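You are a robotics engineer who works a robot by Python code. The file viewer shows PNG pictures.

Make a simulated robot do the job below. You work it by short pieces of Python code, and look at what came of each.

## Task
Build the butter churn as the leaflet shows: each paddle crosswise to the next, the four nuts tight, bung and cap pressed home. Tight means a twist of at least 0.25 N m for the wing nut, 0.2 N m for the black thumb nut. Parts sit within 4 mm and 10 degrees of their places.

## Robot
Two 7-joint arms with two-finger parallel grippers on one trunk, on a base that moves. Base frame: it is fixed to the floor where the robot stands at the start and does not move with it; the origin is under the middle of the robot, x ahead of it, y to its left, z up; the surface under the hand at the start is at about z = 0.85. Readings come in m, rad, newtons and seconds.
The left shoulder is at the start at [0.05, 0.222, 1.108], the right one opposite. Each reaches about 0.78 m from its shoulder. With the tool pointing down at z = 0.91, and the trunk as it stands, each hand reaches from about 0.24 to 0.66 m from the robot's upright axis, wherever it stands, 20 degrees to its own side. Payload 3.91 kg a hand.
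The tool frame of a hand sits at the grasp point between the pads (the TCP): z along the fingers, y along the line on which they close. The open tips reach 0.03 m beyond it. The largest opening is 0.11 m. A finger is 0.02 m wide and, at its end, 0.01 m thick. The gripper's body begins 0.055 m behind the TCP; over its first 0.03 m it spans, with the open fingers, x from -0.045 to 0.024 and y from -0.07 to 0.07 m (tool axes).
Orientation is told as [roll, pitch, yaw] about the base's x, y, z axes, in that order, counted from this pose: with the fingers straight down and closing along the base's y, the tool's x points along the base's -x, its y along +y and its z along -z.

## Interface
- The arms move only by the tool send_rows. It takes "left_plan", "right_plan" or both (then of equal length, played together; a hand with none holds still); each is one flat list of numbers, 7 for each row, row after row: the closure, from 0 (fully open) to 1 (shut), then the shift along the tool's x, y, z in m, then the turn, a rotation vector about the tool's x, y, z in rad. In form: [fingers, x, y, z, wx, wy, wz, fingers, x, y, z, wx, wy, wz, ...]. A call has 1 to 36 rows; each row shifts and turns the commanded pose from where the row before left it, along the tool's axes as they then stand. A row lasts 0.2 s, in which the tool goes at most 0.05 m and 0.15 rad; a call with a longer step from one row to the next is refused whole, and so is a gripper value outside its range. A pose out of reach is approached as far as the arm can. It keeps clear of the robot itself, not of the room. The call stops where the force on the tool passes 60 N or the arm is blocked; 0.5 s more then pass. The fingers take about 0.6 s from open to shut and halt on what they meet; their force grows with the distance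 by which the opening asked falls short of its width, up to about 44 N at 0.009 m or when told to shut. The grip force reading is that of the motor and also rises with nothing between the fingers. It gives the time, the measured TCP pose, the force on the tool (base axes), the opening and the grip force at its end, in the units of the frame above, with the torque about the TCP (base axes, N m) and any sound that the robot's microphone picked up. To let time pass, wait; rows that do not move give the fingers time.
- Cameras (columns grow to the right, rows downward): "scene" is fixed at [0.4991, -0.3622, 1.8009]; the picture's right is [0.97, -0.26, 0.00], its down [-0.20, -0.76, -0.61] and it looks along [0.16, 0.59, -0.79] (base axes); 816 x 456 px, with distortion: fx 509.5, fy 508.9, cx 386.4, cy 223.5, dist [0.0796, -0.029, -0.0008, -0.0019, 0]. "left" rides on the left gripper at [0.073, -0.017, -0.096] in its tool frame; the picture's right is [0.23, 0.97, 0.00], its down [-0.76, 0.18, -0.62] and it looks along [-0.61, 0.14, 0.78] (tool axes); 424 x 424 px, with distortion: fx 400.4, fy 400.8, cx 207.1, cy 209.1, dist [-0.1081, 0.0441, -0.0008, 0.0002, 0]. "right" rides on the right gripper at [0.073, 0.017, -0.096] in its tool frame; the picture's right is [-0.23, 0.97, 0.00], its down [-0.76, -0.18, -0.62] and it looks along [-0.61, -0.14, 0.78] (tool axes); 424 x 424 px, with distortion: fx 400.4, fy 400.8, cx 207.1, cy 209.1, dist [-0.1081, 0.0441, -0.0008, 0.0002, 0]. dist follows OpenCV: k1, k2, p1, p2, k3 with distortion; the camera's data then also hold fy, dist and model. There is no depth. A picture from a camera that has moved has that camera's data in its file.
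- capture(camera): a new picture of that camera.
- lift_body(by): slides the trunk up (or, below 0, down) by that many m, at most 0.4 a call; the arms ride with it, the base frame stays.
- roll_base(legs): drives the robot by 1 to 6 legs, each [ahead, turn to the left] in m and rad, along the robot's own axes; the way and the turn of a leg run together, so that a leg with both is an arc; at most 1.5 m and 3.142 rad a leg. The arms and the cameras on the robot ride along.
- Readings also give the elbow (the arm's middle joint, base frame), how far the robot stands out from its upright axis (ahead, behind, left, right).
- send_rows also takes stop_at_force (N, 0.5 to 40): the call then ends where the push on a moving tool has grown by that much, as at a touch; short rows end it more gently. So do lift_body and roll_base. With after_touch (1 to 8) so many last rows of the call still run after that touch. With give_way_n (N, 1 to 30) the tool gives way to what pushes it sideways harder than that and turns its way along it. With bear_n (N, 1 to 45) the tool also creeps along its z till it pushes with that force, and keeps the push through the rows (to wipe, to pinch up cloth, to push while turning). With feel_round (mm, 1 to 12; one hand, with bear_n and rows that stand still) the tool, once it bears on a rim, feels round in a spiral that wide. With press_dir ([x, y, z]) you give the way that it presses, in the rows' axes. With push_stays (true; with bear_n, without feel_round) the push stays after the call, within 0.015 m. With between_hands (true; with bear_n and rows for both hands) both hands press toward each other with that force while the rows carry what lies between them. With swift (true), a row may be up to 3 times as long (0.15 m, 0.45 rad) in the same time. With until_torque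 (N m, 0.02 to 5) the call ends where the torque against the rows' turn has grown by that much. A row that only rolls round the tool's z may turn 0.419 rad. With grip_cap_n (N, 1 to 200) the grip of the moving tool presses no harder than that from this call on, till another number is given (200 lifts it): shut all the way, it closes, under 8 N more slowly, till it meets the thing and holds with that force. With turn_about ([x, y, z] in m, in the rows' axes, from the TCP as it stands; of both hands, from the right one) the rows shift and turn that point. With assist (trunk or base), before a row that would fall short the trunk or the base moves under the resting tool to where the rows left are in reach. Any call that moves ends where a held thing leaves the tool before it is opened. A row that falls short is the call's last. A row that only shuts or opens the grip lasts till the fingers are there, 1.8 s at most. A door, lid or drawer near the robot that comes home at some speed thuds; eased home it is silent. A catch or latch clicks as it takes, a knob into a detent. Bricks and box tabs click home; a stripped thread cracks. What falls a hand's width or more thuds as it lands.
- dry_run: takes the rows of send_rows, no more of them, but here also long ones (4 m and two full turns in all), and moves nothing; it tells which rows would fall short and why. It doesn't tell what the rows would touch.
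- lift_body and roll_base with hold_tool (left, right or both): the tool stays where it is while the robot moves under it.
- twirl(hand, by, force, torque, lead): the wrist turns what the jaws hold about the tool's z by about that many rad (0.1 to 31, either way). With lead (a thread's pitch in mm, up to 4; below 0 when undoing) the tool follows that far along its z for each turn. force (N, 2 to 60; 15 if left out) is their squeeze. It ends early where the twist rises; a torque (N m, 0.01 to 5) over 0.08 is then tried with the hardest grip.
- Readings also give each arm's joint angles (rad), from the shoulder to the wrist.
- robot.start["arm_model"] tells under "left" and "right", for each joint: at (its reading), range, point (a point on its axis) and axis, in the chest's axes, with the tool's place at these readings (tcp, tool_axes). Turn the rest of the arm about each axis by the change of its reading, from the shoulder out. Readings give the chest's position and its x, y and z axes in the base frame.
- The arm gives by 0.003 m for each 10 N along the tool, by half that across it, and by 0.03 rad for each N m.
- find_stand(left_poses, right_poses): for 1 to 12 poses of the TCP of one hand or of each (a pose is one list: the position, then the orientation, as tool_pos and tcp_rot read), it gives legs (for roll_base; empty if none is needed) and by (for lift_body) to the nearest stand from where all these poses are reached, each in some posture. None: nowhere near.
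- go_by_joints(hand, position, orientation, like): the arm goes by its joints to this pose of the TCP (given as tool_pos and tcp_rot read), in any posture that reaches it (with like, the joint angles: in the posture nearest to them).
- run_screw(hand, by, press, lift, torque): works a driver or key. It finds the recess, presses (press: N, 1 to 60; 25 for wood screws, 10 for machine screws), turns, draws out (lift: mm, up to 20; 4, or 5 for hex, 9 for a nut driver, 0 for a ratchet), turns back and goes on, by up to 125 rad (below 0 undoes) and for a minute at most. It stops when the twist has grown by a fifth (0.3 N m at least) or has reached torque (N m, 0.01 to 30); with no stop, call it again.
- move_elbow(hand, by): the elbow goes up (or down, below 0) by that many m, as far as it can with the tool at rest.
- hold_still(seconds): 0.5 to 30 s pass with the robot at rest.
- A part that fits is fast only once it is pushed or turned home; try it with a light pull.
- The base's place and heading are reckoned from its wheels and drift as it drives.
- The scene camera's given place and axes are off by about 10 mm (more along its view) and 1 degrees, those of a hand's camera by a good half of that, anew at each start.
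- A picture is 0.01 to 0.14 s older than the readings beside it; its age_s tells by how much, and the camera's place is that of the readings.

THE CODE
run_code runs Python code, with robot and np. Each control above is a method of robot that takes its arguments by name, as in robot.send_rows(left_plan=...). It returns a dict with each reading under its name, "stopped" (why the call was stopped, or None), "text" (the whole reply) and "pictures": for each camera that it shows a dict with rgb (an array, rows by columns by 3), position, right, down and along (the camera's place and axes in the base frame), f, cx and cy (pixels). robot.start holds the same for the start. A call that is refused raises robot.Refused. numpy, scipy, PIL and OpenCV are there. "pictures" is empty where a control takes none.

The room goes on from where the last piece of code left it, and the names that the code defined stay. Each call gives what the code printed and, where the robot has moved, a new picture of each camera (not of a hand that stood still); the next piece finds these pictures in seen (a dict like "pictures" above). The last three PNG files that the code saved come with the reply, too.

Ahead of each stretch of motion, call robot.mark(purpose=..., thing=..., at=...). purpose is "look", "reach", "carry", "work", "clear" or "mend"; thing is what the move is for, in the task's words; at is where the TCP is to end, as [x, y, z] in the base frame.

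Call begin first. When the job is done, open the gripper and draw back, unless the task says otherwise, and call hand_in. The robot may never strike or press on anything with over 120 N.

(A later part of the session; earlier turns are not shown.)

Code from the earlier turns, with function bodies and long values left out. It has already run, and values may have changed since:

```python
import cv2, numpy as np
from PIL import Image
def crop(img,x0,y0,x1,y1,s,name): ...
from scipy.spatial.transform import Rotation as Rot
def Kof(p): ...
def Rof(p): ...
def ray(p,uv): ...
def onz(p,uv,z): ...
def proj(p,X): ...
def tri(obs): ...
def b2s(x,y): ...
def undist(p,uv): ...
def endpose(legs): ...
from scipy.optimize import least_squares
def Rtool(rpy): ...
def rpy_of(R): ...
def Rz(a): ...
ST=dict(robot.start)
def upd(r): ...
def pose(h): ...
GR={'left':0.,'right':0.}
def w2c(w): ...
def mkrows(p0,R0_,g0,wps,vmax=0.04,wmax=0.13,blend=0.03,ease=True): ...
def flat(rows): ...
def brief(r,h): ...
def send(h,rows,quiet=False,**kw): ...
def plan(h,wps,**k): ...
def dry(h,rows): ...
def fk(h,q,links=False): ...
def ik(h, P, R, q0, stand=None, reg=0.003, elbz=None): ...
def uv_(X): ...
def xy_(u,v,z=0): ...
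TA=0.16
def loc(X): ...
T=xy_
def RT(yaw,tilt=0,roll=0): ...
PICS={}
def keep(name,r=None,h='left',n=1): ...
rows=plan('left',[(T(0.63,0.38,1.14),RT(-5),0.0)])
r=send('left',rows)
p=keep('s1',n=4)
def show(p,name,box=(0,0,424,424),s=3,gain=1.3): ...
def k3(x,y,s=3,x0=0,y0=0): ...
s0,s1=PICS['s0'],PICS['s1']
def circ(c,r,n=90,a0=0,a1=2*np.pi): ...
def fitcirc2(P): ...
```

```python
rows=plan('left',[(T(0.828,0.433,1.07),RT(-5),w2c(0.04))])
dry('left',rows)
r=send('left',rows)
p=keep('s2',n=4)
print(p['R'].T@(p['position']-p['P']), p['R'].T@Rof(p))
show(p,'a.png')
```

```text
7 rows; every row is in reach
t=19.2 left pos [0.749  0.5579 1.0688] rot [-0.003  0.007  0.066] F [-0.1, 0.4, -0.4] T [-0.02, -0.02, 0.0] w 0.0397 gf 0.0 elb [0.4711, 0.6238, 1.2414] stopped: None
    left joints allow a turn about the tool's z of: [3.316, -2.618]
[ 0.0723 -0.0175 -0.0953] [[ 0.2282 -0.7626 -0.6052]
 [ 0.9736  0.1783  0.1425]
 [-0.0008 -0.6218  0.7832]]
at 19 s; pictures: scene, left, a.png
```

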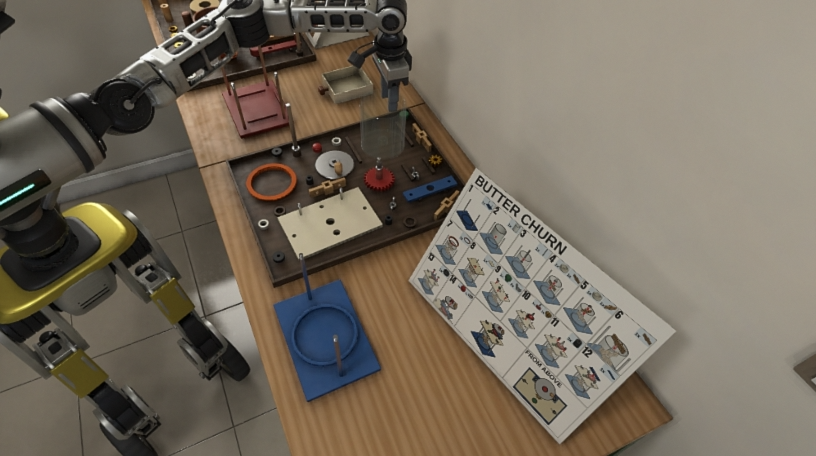

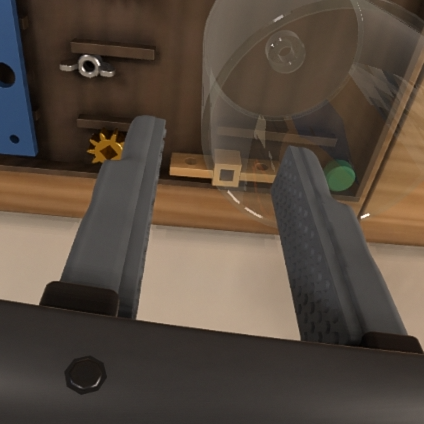

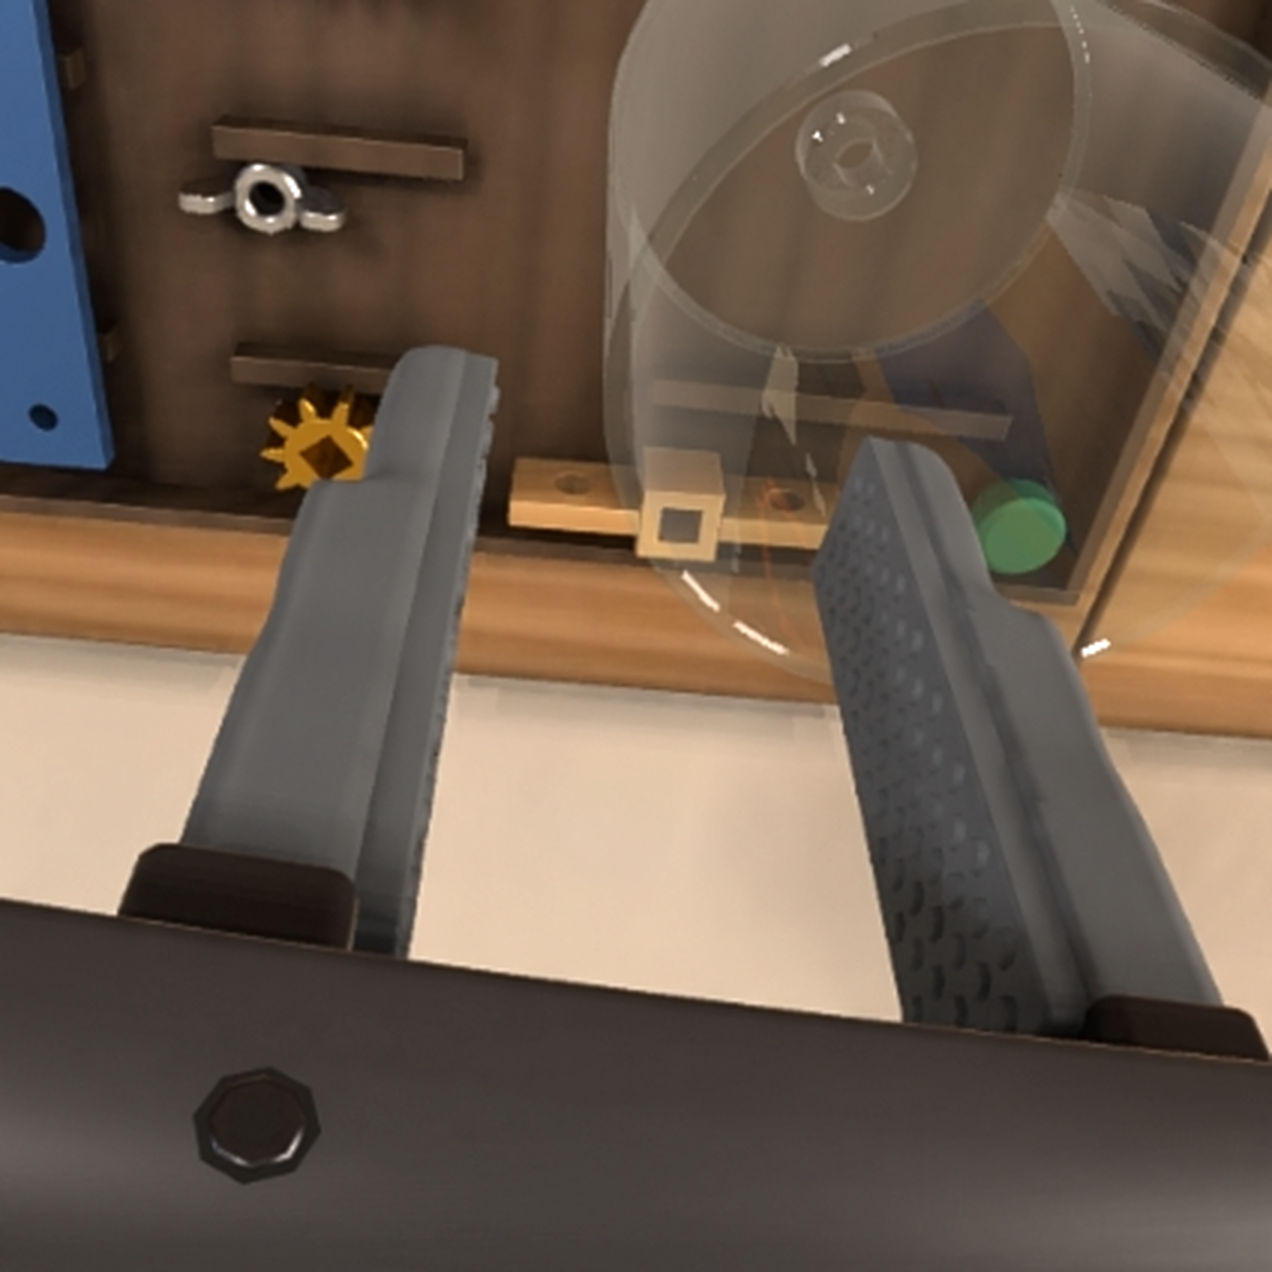

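```python
MT=np.array([0.0728,-0.0178,-0.0953])
MR=np.array([[0.2268,0.9739,0],[-0.7624,0.1775,-0.6223],[-0.6061,0.1411,0.7828]]).T
u_,_,v_=np.linalg.svd(MR);MR=u_@v_
def toolpose(p):
    R=Rof(p)@MR.T; return np.array(p['position'])-R@MT,R
CAL=np.zeros(6)
def cam(p,cal=None,d=None):
    cal=CAL if cal is None else cal
    P,R=toolpose(p)
    if d is not None: P=P+d[:3];R=Rot.from_rotvec(d[3:]).as_matrix()@R
    Rc=R@Rot.from_rotvec(cal[3:]).as_matrix()@MR
    q=dict(p);q['position']=P+R@(MT+cal[:3]);q['right'],q['down'],q['along']=Rc.T
    q['tP'],q['tR']=P,R
    return q
OBS={}
def ob(n,**kw):
    for k,v in kw.items(): OBS.setdefault(n,{})[k]=k3(*v)
ob('lidhole',s0=(936,46),s1=(318,237));ob('lidcorner',s0=(840,236),s1=(120,275));ob('wn2',s0=(1030,220),s1=(268,418))
ob('brh1',s0=(1144,308),s1=(286,555));ob('brh',s0=(1233,393),s1=(294,665))
ob('brc1',s0=(1085,314),s1=(243,519));ob('brc2',s0=(1153,254),s1=(330,524))
ob('wn1',s1=(456,650),s2=(267,198));ob('pin',s1=(485,790),s2=(326,459));ob('brh2',s1=(301,763),s2=(42,417));ob('brc3',s1=(339,790),s2=(108,468))
ob('p2c',s1=(600,825),s2=(509,526));ob('p2h',s1=(709,828),s2=(682,526));ob('bung',s1=(928,829),s2=(1018,534));ob('rA',s1=(580,641),s2=(462,179));ob('rB',s1=(427,629),s2=(214,158))
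FING=[(0.11,1,-1,k3(167,295)),(0.11,-1,-1,k3(167,447)),(0.11,1,1,k3(1143,500)),(0.11,-1,1,k3(1075,622)),(0.0397,1,-1,k3(497,359)),(0.0397,1,1,k3(867,437)),(0.0397,-1,1,k3(813,570))]
def BA(sp=0.0003,sr=0.001,verbose=True):
    names=list(OBS);pics=sorted({k for o in OBS.values() for k in o})
    X0=np.array([tri([(cam(PICS[k]),v) for k,v in OBS[n].items()])[0] for n in names])
    def f(x):
        cal=x[:6];fg=x[6:11];D=x[11:11+6*len(pics)].reshape(-1,6);X=x[11+6*len(pics):].reshape(-1,3)
        e=[]
        for k,d in zip(pics,D):
            q=cam(PICS[k],cal,d);idx=[i for i,n in enumerate(names) if k in OBS[n]]
            e.append(((proj(q,X[idx])-np.array([OBS[names[i]][k] for i in idx]))/0.4).ravel())
        q=cam(PICS[pics[0]],cal)
        F=np.array([[sx*(0.01+fg[0])+fg[3],sy*(w/2+fg[1])+fg[4],0.03+fg[2]] for w,sx,sy,_ in FING])
        e.append(((proj(q,q['tP']+F@q['tR'].T)-np.array([a[3] for a in FING]))/0.6).ravel())
        e+= [cal[:3]/0.005,cal[3:]/0.012,fg/[0.001,0.001,0.0007,0.0007,0.0007],(D/([sp]*3+[sr]*3)).ravel()]
        return np.concatenate(e)
    s=least_squares(f,np.r_[CAL,np.zeros(5+6*len(pics)),X0.ravel()],x_scale=1e-3,loss='soft_l1',f_scale=2)
    cov=np.linalg.inv(s.jac.T@s.jac);sd=np.sqrt(np.diag(cov))
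    if verbose:
        print('cal',s.x[:6],'sd',sd[:6]);print('finger',s.x[6:11],'rms',np.sqrt(np.mean(s.fun**2)))
        print(dict(zip(pics,np.round(s.x[11:11+6*len(pics)].reshape(-1,6)*1e3,2).tolist())))
        for n,X in zip(names,s.x[11+6*len(pics):].reshape(-1,3)): print(n,uv_(X))
    return s
s=BA()
```

```text
cal [-0.0041 -0.0026  0.0068  0.0003  0.0001  0.0026] sd [0.0009 0.0008 0.0009 0.0029 0.0032 0.0019]
finger [-0.0006  0.0012 -0.0001  0.0004  0.0002] rms 0.3699777737833957
{'s0': [0.05, 0.03, 0.03, 0.1, -0.18, 0.06], 's1': [0.0, -0.11, 0.02, -0.26, -0.13, -0.35], 's2': [-0.05, 0.07, -0.05, 0.21, 0.16, 0.02]}
lidhole [0.7018 0.2933 0.8752]
lidcorner [0.7205 0.2325 0.8779]
wn2 [0.766  0.2765 0.8758]
brh1 [0.8171 0.2825 0.8817]
brh [0.8696 0.2838 0.8809]
brc1 [0.8031 0.2679 0.8822]
brc2 [0.8104 0.296  0.8699]
wn1 [0.8638 0.3445 0.8678]
pin [0.9285 0.3609 0.8796]
brh2 [0.9263 0.2842 0.8775]
brc3 [0.9407 0.2999 0.8767]
p2c [0.944  0.4112 0.8786]
p2h [0.9362 0.458  0.881 ]
bung [0.9283 0.5535 0.877 ]
rA [0.8541 0.3915 0.866 ]
rB [0.8553 0.3322 0.8678]
at 19 s; pictures: none, as the robot has not moved
```

```python
CAL=s.x[:6].copy()
def C_(n): return cam(PICS[n])
def overlay(n,curves,name,box=(0,0,424,424),s=3,gain=1.3,pts=None,ret=False):
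    p=C_(n) if isinstance(n,str) else n
    x0,y0,x1,y1=box
    im=np.array(Image.fromarray(np.clip(p['rgb'][y0:y1,x0:x1].astype(float)*gain,0,255).astype(np.uint8)).resize((int((x1-x0)*s),int((y1-y0)*s)),Image.BICUBIC))
    cols=[(0,255,0),(255,0,255),(0,255,255),(255,255,0),(255,80,0)]
    for i,cv in enumerate(curves):
        for q in proj(p,cv).reshape(-1,2):
            if np.all(np.abs(q)<2000): cv2.circle(im,(int(((q[0]-x0+0.5)*s-0.5)*8),int(((q[1]-y0+0.5)*s-0.5)*8)),8,cols[i%5],-1,cv2.LINE_AA,3)
    if pts is not None:
        for q in pts: cv2.circle(im,(int(((q[0]-x0+0.5)*s-0.5)*8),int(((q[1]-y0+0.5)*s-0.5)*8)),8,(255,0,0),-1,cv2.LINE_AA,3)
    if ret: return im
    Image.fromarray(im).save(name)
rimpts={'s1':[(687,900),(715,955),(760,985),(870,1005),(980,975),(1050,915),(1066,860),(1025,797),(930,767),(820,785)],
        's2':[(604,420),(617,300),(660,205),(760,92),(900,18),(650,560),(740,645),(820,680),(1100,660),(1200,597)]}
def f(x):
    return np.concatenate([np.linalg.norm(onz(C_(k),[k3(*q) for q in v],x[2])[:,:2]-x[:2],axis=1)-x[3] for k,v in rimpts.items()])
sj=least_squares(f,[0.75,0.61,0.99,0.058]);print(uv_(sj.x[:3]),sj.x[3],sj.fun)
print(uv_(tri([(C_('s1'),k3(825,640)),(C_('s2'),k3(857,157))])[0]))
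J=sj.x[:3];JR=sj.x[3]
overlay('s2',[circ(J,JR),circ(J,JR-0.004),circ([J[0],J[1],0.858],JR)],'a.png',gain=1.6)
overlay('s1',[circ(J,JR),circ([J[0],J[1],0.858],JR)],'b.png',box=(200,140,380,350),s=5,gain=1.6)
```

```text
[0.8343 0.4832 0.9968] 0.05698694951763512 [ 0.0003 -0.002  -0.0024 -0.0002 -0.0001 -0.0001  0.0003  0.0002 -0.0001 -0.0026  0.0006  0.0008  0.0008  0.0009  0.0002  0.0009  0.0009  0.0009  0.001
 -0.0003]
[0.834  0.4834 0.8734]
at 19 s; pictures: a.png, b.png
```

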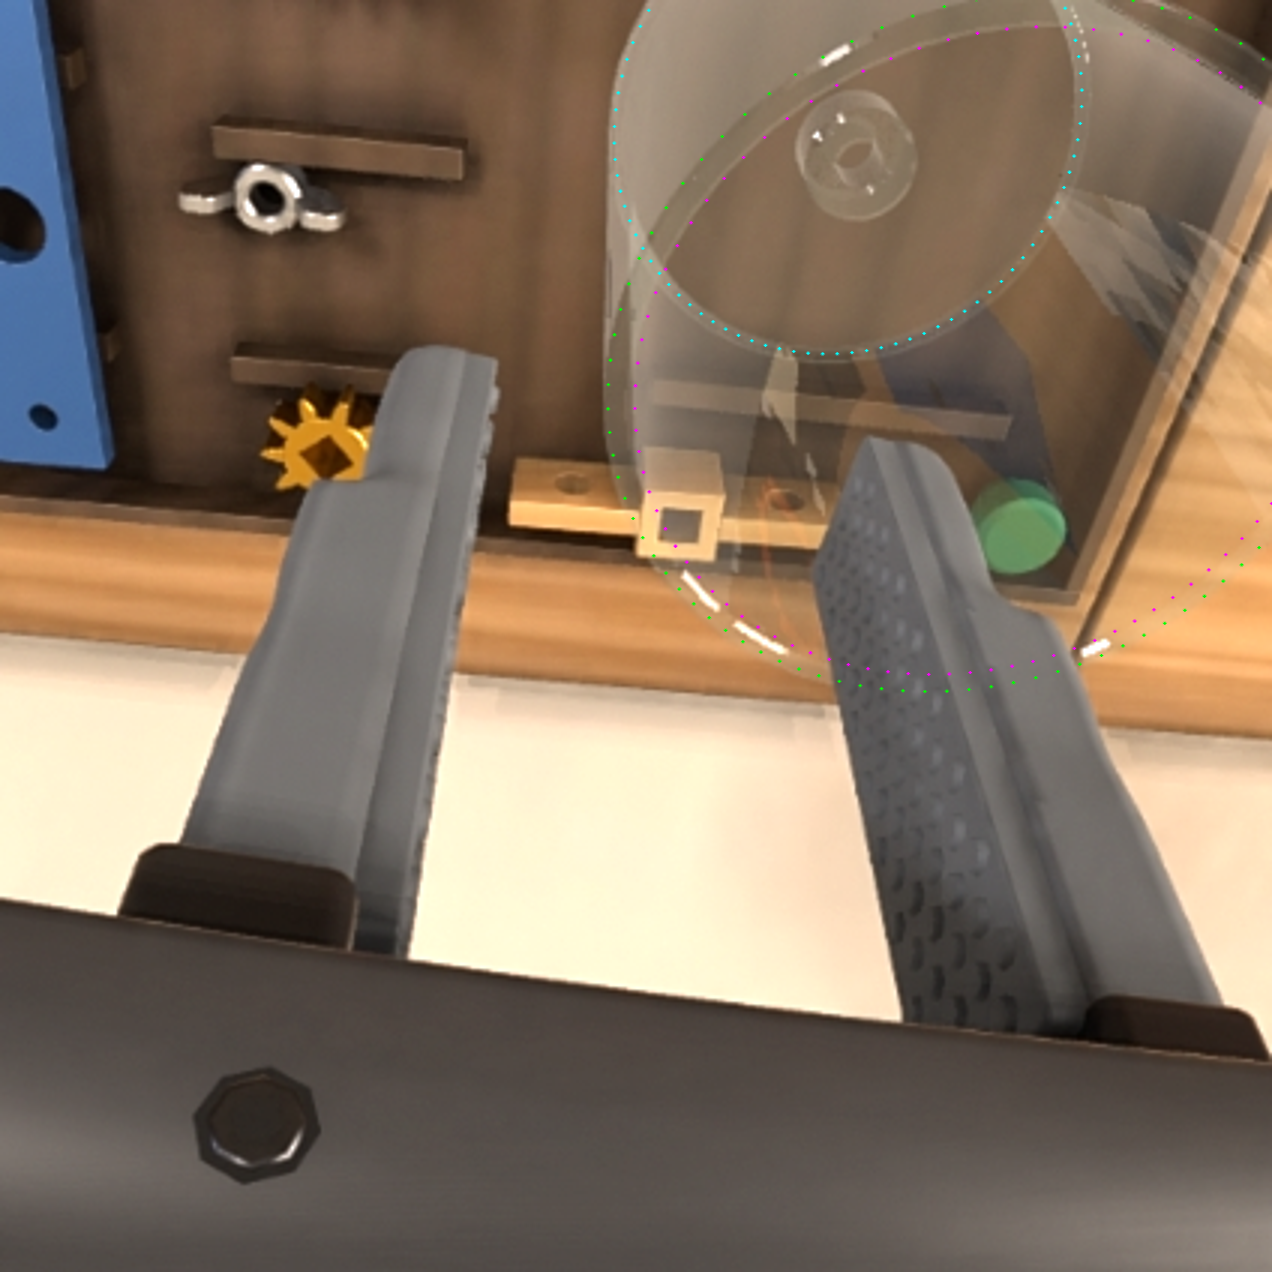

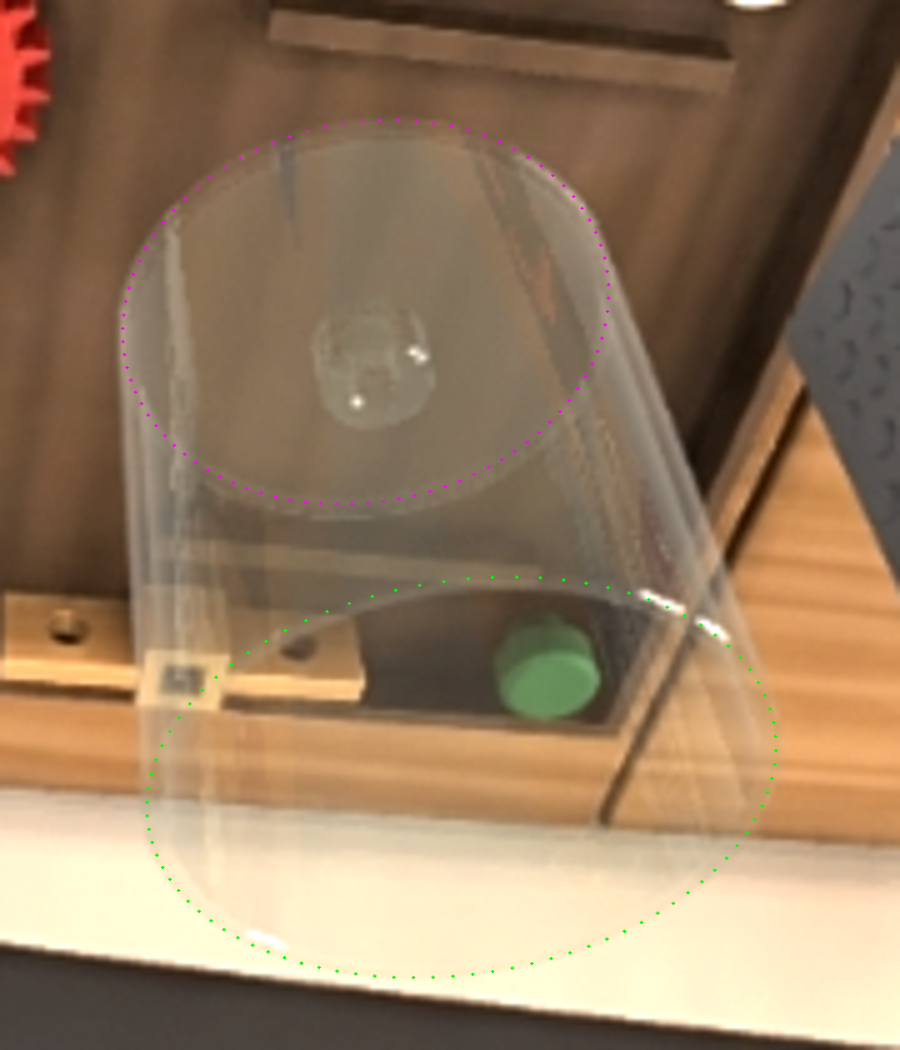

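```python
LASTP={}
def upd(r):
    for k,v in r.items():
        if k not in('pictures','text'): ST[k]=v
    if 't' in r: LASTP.pop('left',None)
    if 'left' in r.get('pictures',{}): LASTP['left']=r['pictures']['left']
    return r
def pose(h):
    if h=='left':
        if 'left' not in LASTP: upd(robot.capture(camera='left'))
        return toolpose(LASTP['left'])
    return np.array(ST[h+'_tool_pos'],float),Rtool(ST[h+'_tcp_rot'])
def where(h='left'):
    P,R=pose(h);a=np.degrees(rpy_of(R));print('   TCP uvz',uv_(P),'roll %.2f tilt %.2f yaw %.2f'%(a[0],-a[1],a[2]-np.degrees(TA)))
def go(wps,h='left',vmax=0.04,wmax=0.13,blend=0.03,ease=True,extra=(),check=True,**kw):
    rows=plan(h,wps,vmax=vmax,wmax=wmax,blend=blend,ease=ease)+[list(e) for e in extra]
    if check:
        d=robot.dry_run(**{h+'_plan':flat(rows[:36])})
        if 'every row is in reach' not in d['text']:
            print('NOT MOVED',len(rows),d['text']); raise RuntimeError('dry run')
    r=send(h,rows,**kw); where(h); return r
def grip(c,h='left',**kw):
    return send(h,[[c,0,0,0,0,0,0]],**kw)
where()
robot.mark(purpose='reach',thing='jar',at=list(T(0.8293,0.4275,0.992)))
r=go([(T(0.8293,0.4275,1.04),RT(-5),w2c(0.035)),(T(0.8293,0.4275,0.992),RT(-5),w2c(0.03),0.02)])
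print(r['pictures'].keys())
r=grip(1.0); where()
p=keep('jar_g',n=3);show(p,'a.png',gain=1.6)
```

```text
TCP uvz [0.8288 0.4319 1.0688] roll -0.14 tilt -0.45 yaw -5.30
t=20.9 left pos [0.7484 0.5562 0.9922] rot [ 0.005 -0.003  0.077] F [-0.2, 0.4, -0.7] T [0.01, 0.03, 0.0] w 0.0295 gf 0.1 elb [0.4736, 0.6208, 1.2311] stopped: None
    left joints allow a turn about the tool's z of: [3.316, -2.618]
   TCP uvz [0.8279 0.429  0.992 ] roll 0.32 tilt 0.33 yaw -4.68
dict_keys([])
t=21.4 left pos [0.7485 0.5561 0.9924] rot [ 0.003 -0.003  0.077] F [0.1, -0.6, 0.4] T [-0.16, 0.03, 0.02] w 0.005 gf 43.8 elb [0.4724, 0.6225, 1.2333] stopped: None
    left joints allow a turn about the tool's z of: [3.316, -2.618]
   TCP uvz [0.8286 0.4275 0.9926] roll 0.18 tilt 0.33 yaw -4.72
at 21 s; pictures: scene, left, a.png
```

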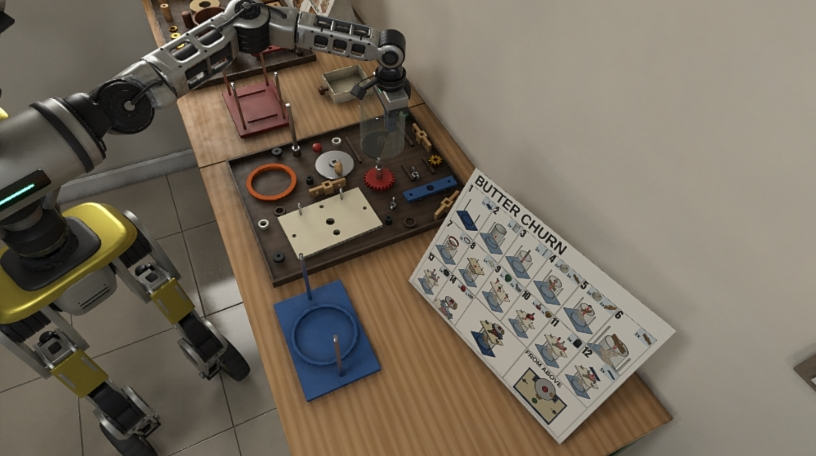

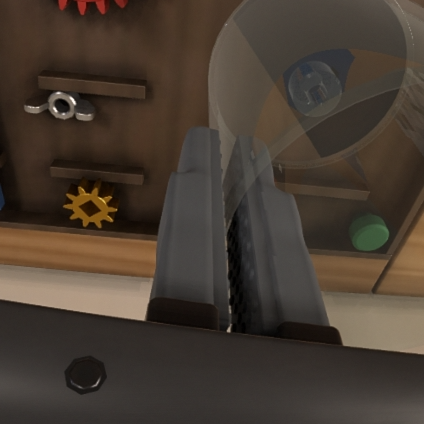

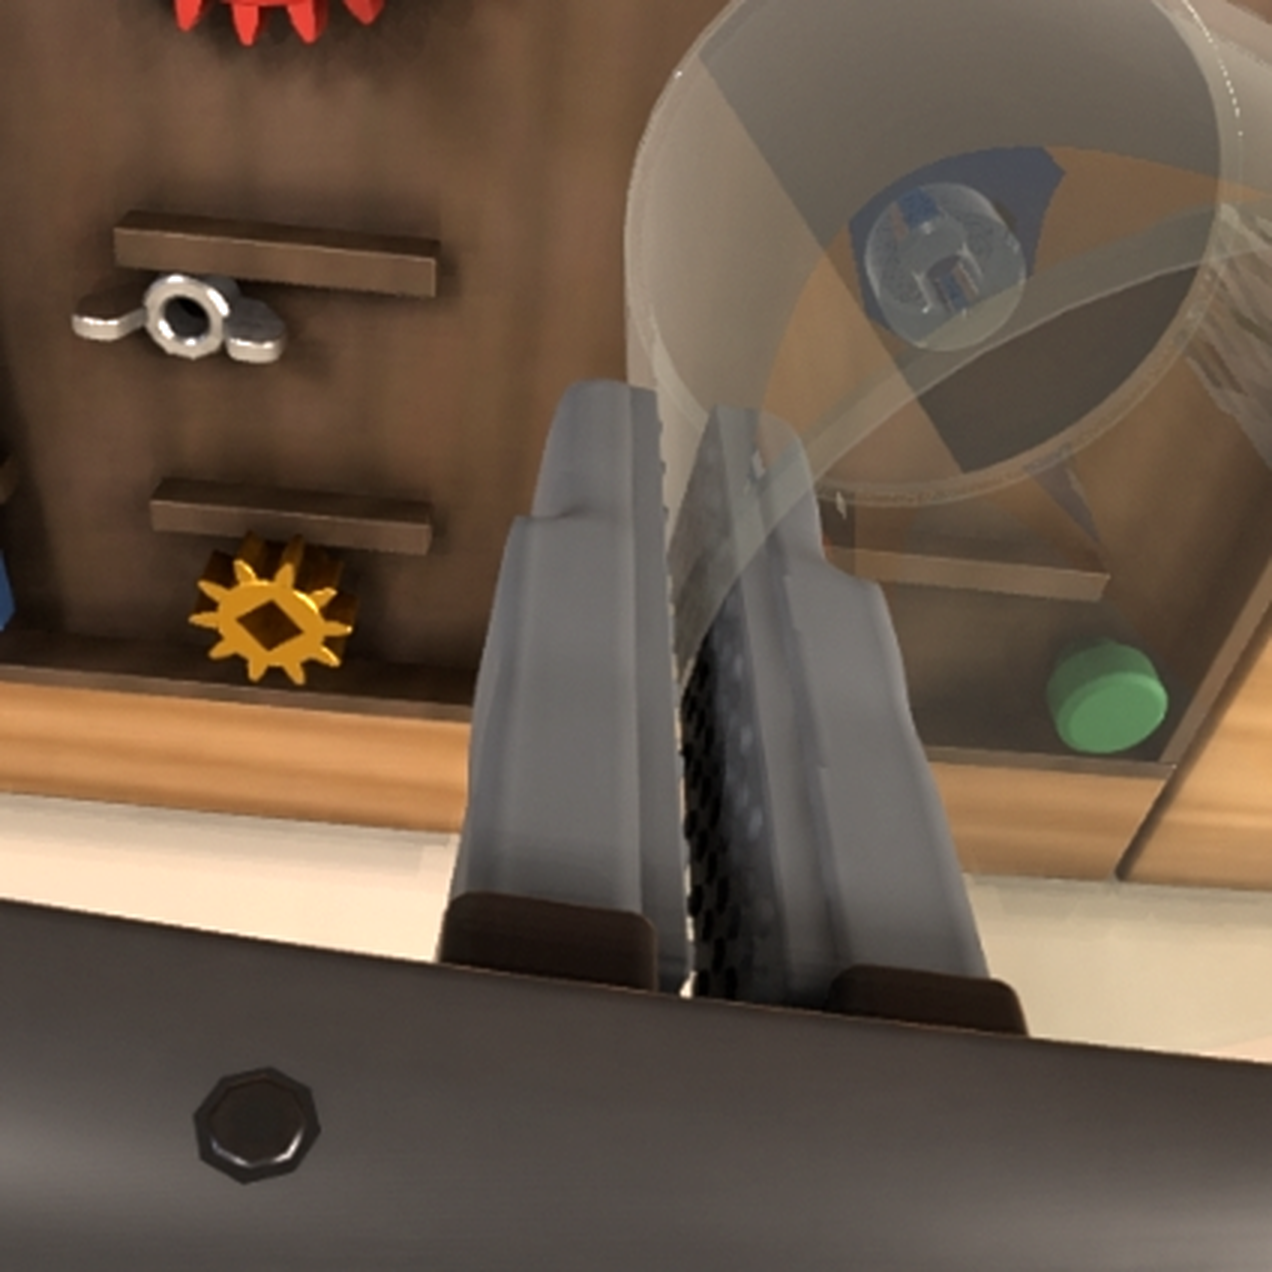

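```python
def meas(h='left'):
    P1,R1_=np.array(ST[h+'_tool_pos'],float),Rtool(ST[h+'_tcp_rot'])
    if h!='left': return P1,R1_
    if 'left' not in LASTP: upd(robot.capture(camera='left'))
    P2,R2_=toolpose(LASTP['left'])
    return (P1+P2)/2,Rot.from_matrix([R1_,R2_]).mean().as_matrix()
CMD={'left':meas('left'),'right':meas('right')}
def pose(h): return CMD[h]
def sync(h='left'): CMD[h]=meas(h)
def fmt(P,R):
    a=np.degrees(rpy_of(R));return '%s roll %.2f tilt %.2f yaw %.2f'%(uv_(P),a[0],-a[1],a[2]-np.degrees(TA))
def where(h='left'):
    print('   cmd ',fmt(*CMD[h]));print('   read',fmt(np.array(ST[h+'_tool_pos']),Rtool(ST[h+'_tcp_rot'])))
    if h=='left': meas();print('   cam ',fmt(*toolpose(LASTP['left'])))
def brief(r,h):
    print('t=%.1f'%r['t'],h,'F',uv_(r[h+'_force']).round(1),'T',uv_(r[h+'_wrist_torque']).round(2),'w',r[h+'_grip_width'],'gf',r[h+'_grasp_force'],'elb',uv_(r[h+'_elbow']).round(2),'q',r[h+'_joint angles'],'chest z',r['chest position'][2],'stopped:',r['stopped'])
    known=('t:','left_','right_','trunk','robot x','stands','chest','left joints allow','right joints allow')
    ex=[l for l in r['text'].split('\n') if l.strip() and not l.startswith(known)]
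    if ex: print('   ',' | '.join(ex))
def send(h,rows,quiet=False,**kw):
    r=None
    for i in range(0,len(rows),36):
        r=upd(robot.send_rows(**{h+'_plan':flat(rows[i:i+36])},**kw))
        if r['stopped']: break
    GR[h]=rows[-1][0]
    if r['stopped'] or any(k in kw for k in('bear_n','give_way_n','turn_about')): sync(h)
    else:
        P,R=CMD[h]
        for w in rows: P=P+R@np.array(w[1:4]);R=R@Rot.from_rotvec(w[4:7]).as_matrix()
        CMD[h]=(P,R)
    if not quiet: brief(r,h)
    return r
def keep(name,h='left',n=3):
    ims=[]
    for i in range(n):
        r=upd(robot.capture(camera=h)) ; ims.append(r['pictures'][h]['rgb'].astype(np.float32))
    p=dict(r['pictures'][h]); p['rgb']=np.clip(np.mean(ims,0)+0.5,0,255).astype(np.uint8)
    p['P'],p['R']=np.array(ST[h+'_tool_pos'],float),Rtool(ST[h+'_tcp_rot']); p['cmd']=CMD[h]; p['w']=ST[h+'_grip_width']; p['hand']=h; p['q']=ST[h+'_joint angles']
    PICS[name]=p; return p
print('rod foot',uv_(onz(C_('s0'),k3(98,103),0.864)),'corner',uv_(onz(C_('s0'),k3(327,187),0.864)))
robot.mark(purpose='carry',thing='jar',at=list(T(0.464,0.03,1.0)))
P,R=pose('left')
r=go([(P+[0,0,0.07],RT(-5),1,0.03),(T(0.76,0.38,1.15),RT(-25),1),(T(0.53,0.16,1.185),RT(-90),1)])
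p=keep('b0');show(p,'a.png')
```

```text
rod foot [0.5076 0.1131 0.864 ] corner [0.581  0.1352 0.864 ]
t=25.2 left F [-0.3  1.3 -5.5] T [ 0.01  0.32 -0.03] w 0.005 gf 43.4 elb [0.54 0.45 1.38] q [-0.293, 2.208, 0.506, 1.878, 2.201, -1.518, 0.086] chest z 1.207 stopped: None
   cmd  [0.53  0.16  1.185] roll 0.00 tilt -0.00 yaw -90.00
   read [0.5284 0.1596 1.1824] roll -0.63 tilt -0.17 yaw -90.30
   cam  [0.5287 0.1577 1.1838] roll -0.63 tilt -0.21 yaw -90.34
at 25 s; pictures: scene, left, a.png
```

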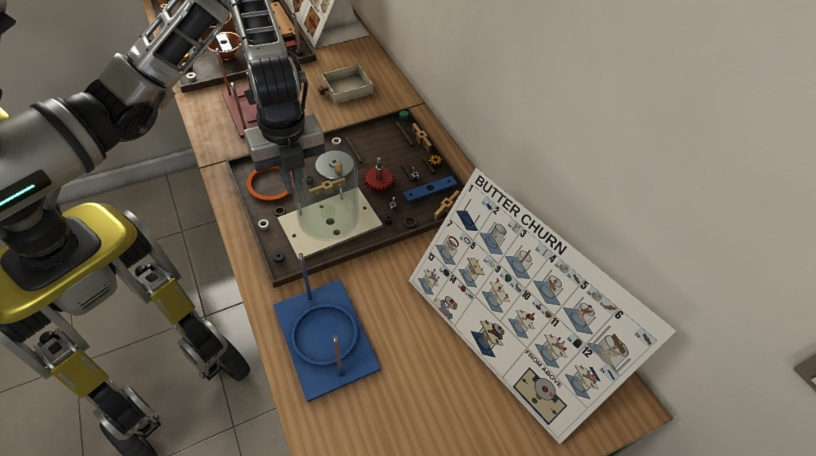

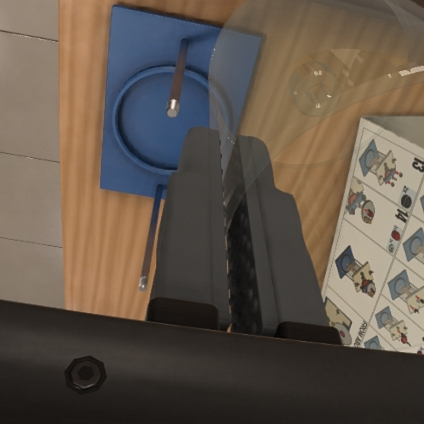

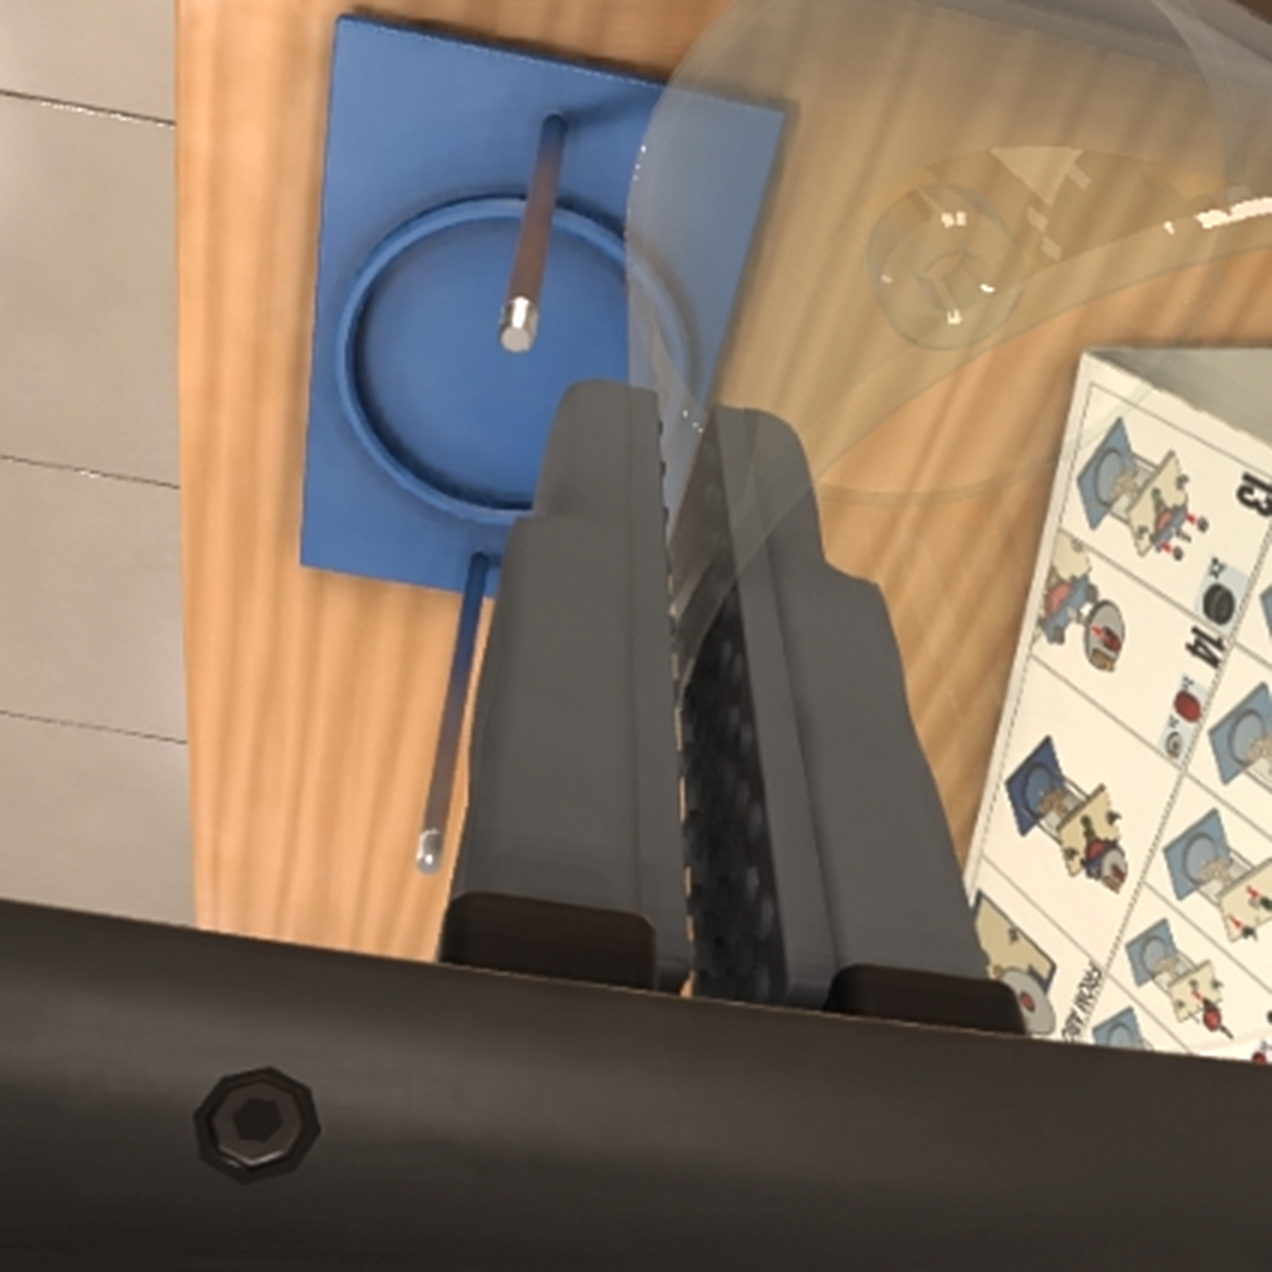

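```python
from scipy.ndimage import map_coordinates, gaussian_filter1d
def edges(p,X,Tn,rng=3.0,wts=None,pol=0,minG=4):
    """edge points near projected samples X with 3D tangents Tn; normal = tangent turned in the image"""
    uv=proj(p,X).reshape(-1,2);t=proj(p,X+1e-4*Tn).reshape(-1,2)-uv;t/=np.linalg.norm(t,axis=1,keepdims=True)+1e-12
    n=np.c_[-t[:,1],t[:,0]]
    ss=np.arange(-rng-1,rng+1.01,0.25);img=p['rgb'].astype(float)
    prof=0
    for dt in(-1,0,1):
        Q=uv[:,None,:]+ss[None,:,None]*n[:,None,:]+dt*0.7*t[:,None,:]
        prof=prof+np.stack([map_coordinates(img[...,c],[Q[...,1],Q[...,0]],order=1,mode='nearest') for c in range(3)],-1)/3
    g=gaussian_filter1d(prof,2.2,axis=1,order=1)*4
    if wts is None: G=np.linalg.norm(g,axis=2)
    else:
        G=g@np.array(wts,float);G=np.abs(G) if pol==0 else G*pol
    G=G[:,3:-3];s2=ss[3:-3];i=G.argmax(1);ok=(i>0)&(i<len(s2)-1);i=np.clip(i,1,len(s2)-2);a=np.arange(len(i))
    den=G[a,i-1]-2*G[a,i]+G[a,i+1];off=0.5*(G[a,i-1]-G[a,i+1])/np.where(np.abs(den)<1e-9,-1,den)
    sp=s2[i]+0.25*np.clip(off,-1,1)
    ok&=(G[a,i]>minG)&(uv.min(1)>2)&(uv.max(1)<421)
    return uv+sp[:,None]*n,n,ok
def cmodel(c,r,a): return np.array(c)+r*np.c_[np.cos(a),np.sin(a),0*a],np.c_[-np.sin(a),np.cos(a),0*a]
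def fitedges(model,x0,rngs=(3,2,1.5),prior=None,verbose=True):
    """model(x)-> list of (pic,X,Tn,opts)"""
    x=np.array(x0,float)
    for rng in rngs:
        E=[edges(p,X,Tn,rng,**o) for p,X,Tn,o in model(x)]
        def f(y):
            e=[(((proj(p,X).reshape(-1,2)-q)*n).sum(1))[ok] for (p,X,Tn,o),(q,n,ok) in zip(model(y),E)]
            if prior is not None: e.append(prior(y))
            return np.concatenate(e)
        s=least_squares(f,x,loss='cauchy',f_scale=0.35,x_scale=1e-3);x=s.x
    if verbose: print('   fit n=%d med|e|=%.2f'%(len(s.fun),np.median(np.abs(s.fun))))
    return x,np.concatenate([q[ok] for q,n,ok in E])
b0=C_('b0')
for n,q in dict(c1=(341,19),c2=(783,113),c3=(301,564),f1=(554,123),f2=(480,559)).items(): print(n,uv_(onz(b0,k3(*q),0.864)))
for z in [1.02,1.025,1.03]: print(z,uv_(onz(b0,k3(515,338),z)),uv_(onz(b0,k3(427,861),z)))
for z in [0.87,0.874]:
    print(z,[ (uv_([*a,z]),b) for a,b in [fitcirc2(onz(b0,[k3(*q) for q in [(335,365),(360,275),(430,215),(510,197),(600,215),(680,290),(370,460),(440,510),(500,524)]],z))]])
    print(z,[ (uv_([*a,z]),b) for a,b in [fitcirc2(onz(b0,[k3(*q) for q in [(347,365),(372,283),(436,227),(510,210),(598,228),(380,450),(445,497),(500,510)]],z))]])
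show(PICS['b0'],'a.png',box=(95,0,275,200),s=6,gain=1.5)
```

```text
c1 [0.4352 0.1313 0.864 ]
c2 [0.5802 0.1336 0.864 ]
c3 [ 0.4368 -0.085   0.864 ]
f1 [0.5075 0.1136 0.864 ]
f2 [ 0.5102 -0.0656  0.864 ]
1.02 [0.5086 0.1079 1.02  ] [ 0.5104 -0.0742  1.02  ]
1.025 [0.5086 0.1103 1.025 ] [ 0.5104 -0.0683  1.025 ]
1.03 [0.5087 0.1126 1.03  ] [ 0.5104 -0.0623  1.03  ]
0.87 [(array([0.5116, 0.0228, 0.87  ]), np.float64(0.06721926929417472))]
0.87 [(array([0.5106, 0.0238, 0.87  ]), np.float64(0.061460932899977165))]
0.874 [(array([0.5115, 0.0248, 0.874 ]), np.float64(0.06655180215824295))]
0.874 [(array([0.5106, 0.0258, 0.874 ]), np.float64(0.060850644313305495))]
at 25 s; pictures: a.png
```

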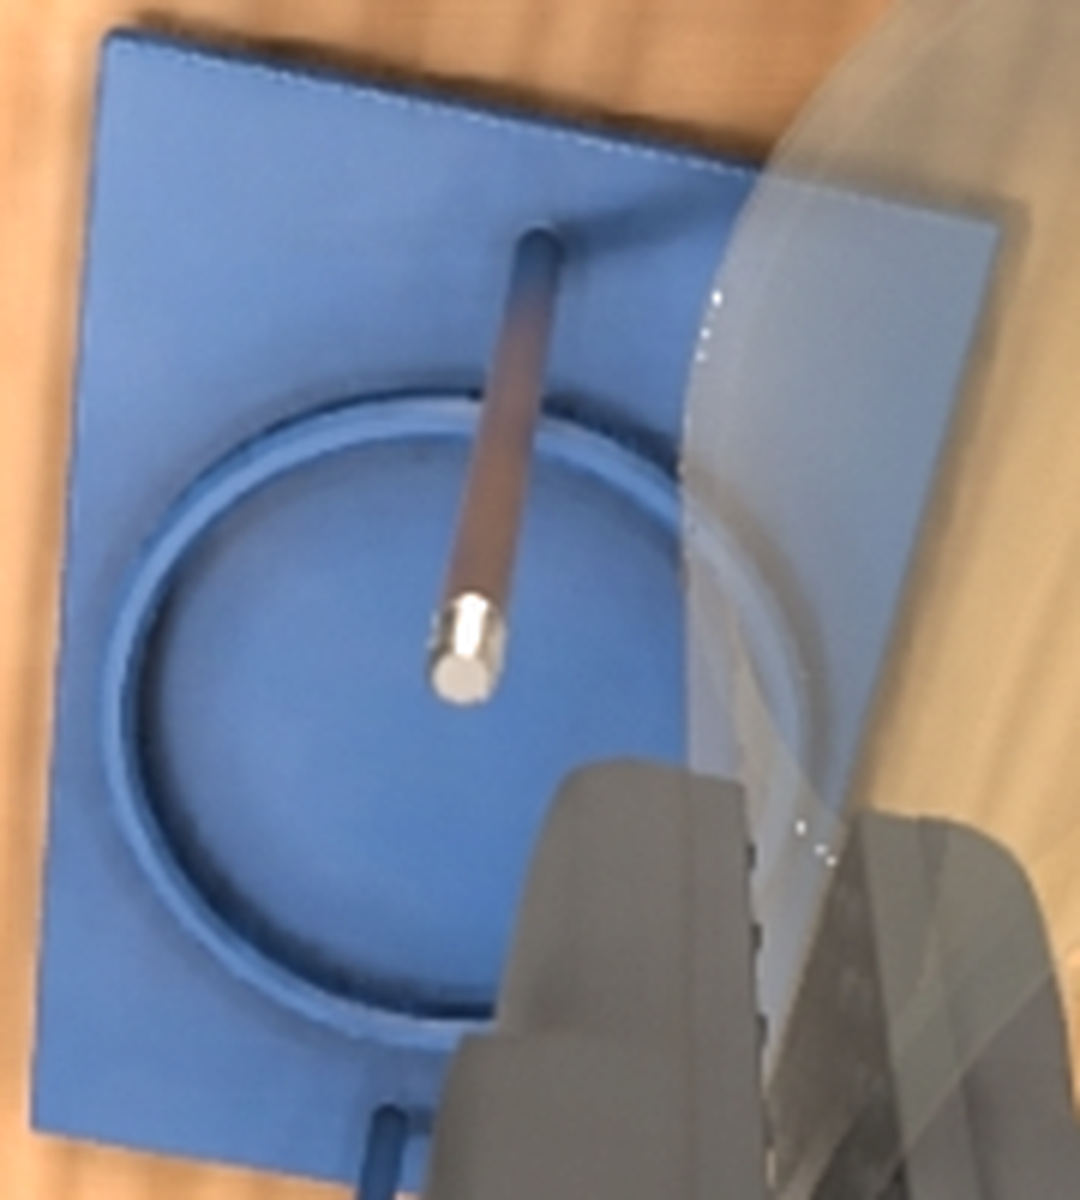

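```python
g=C_('jar_g')
jar_t=g['tR'].T@(np.array([J[0],J[1],0.857])-g['tP']);print(jar_t)
B=T(0.509,0.023,0.864)
def place_pose(off,X,R): return np.array(X)-R@np.array(off)
Rr=RT(-90)
Pt=place_pose(jar_t,[B[0],B[1],0.895],Rr)
r=go([(Pt+[0,0,0.15],RT(-90,0.15,0.6),1),(Pt,RT(-90,0.15,0.6),1,0.03)])
p=keep('b1');q=C_('b1')
jc=q['tP']+q['tR']@jar_t
overlay('b1',[circ(jc,0.0578),circ(B+[0,0,0.008],0.0605),circ(B+[0,0,0.008],0.066)],'a.png',gain=1.6)
print(uv_(jc))
```

```text
[-0.0003  0.0556  0.1357]
t=27.8 left F [-0.6 -0.1 -6.3] T [0.   0.34 0.02] w 0.005 gf 44.2 elb [0.54 0.28 1.32] q [-1.042, 2.529, 0.874, 1.71, 1.967, -1.178, 0.405] chest z 1.2074 stopped: None
   cmd  [0.4534 0.0233 1.0307] roll 0.60 tilt 0.15 yaw -90.00
   read [0.4521 0.021  1.0304] roll 0.34 tilt -0.06 yaw -90.36
   cam  [0.452  0.0193 1.0294] roll 0.47 tilt 0.01 yaw -90.41
[0.5087 0.0186 0.8941]
at 28 s; pictures: scene, left, a.png
```

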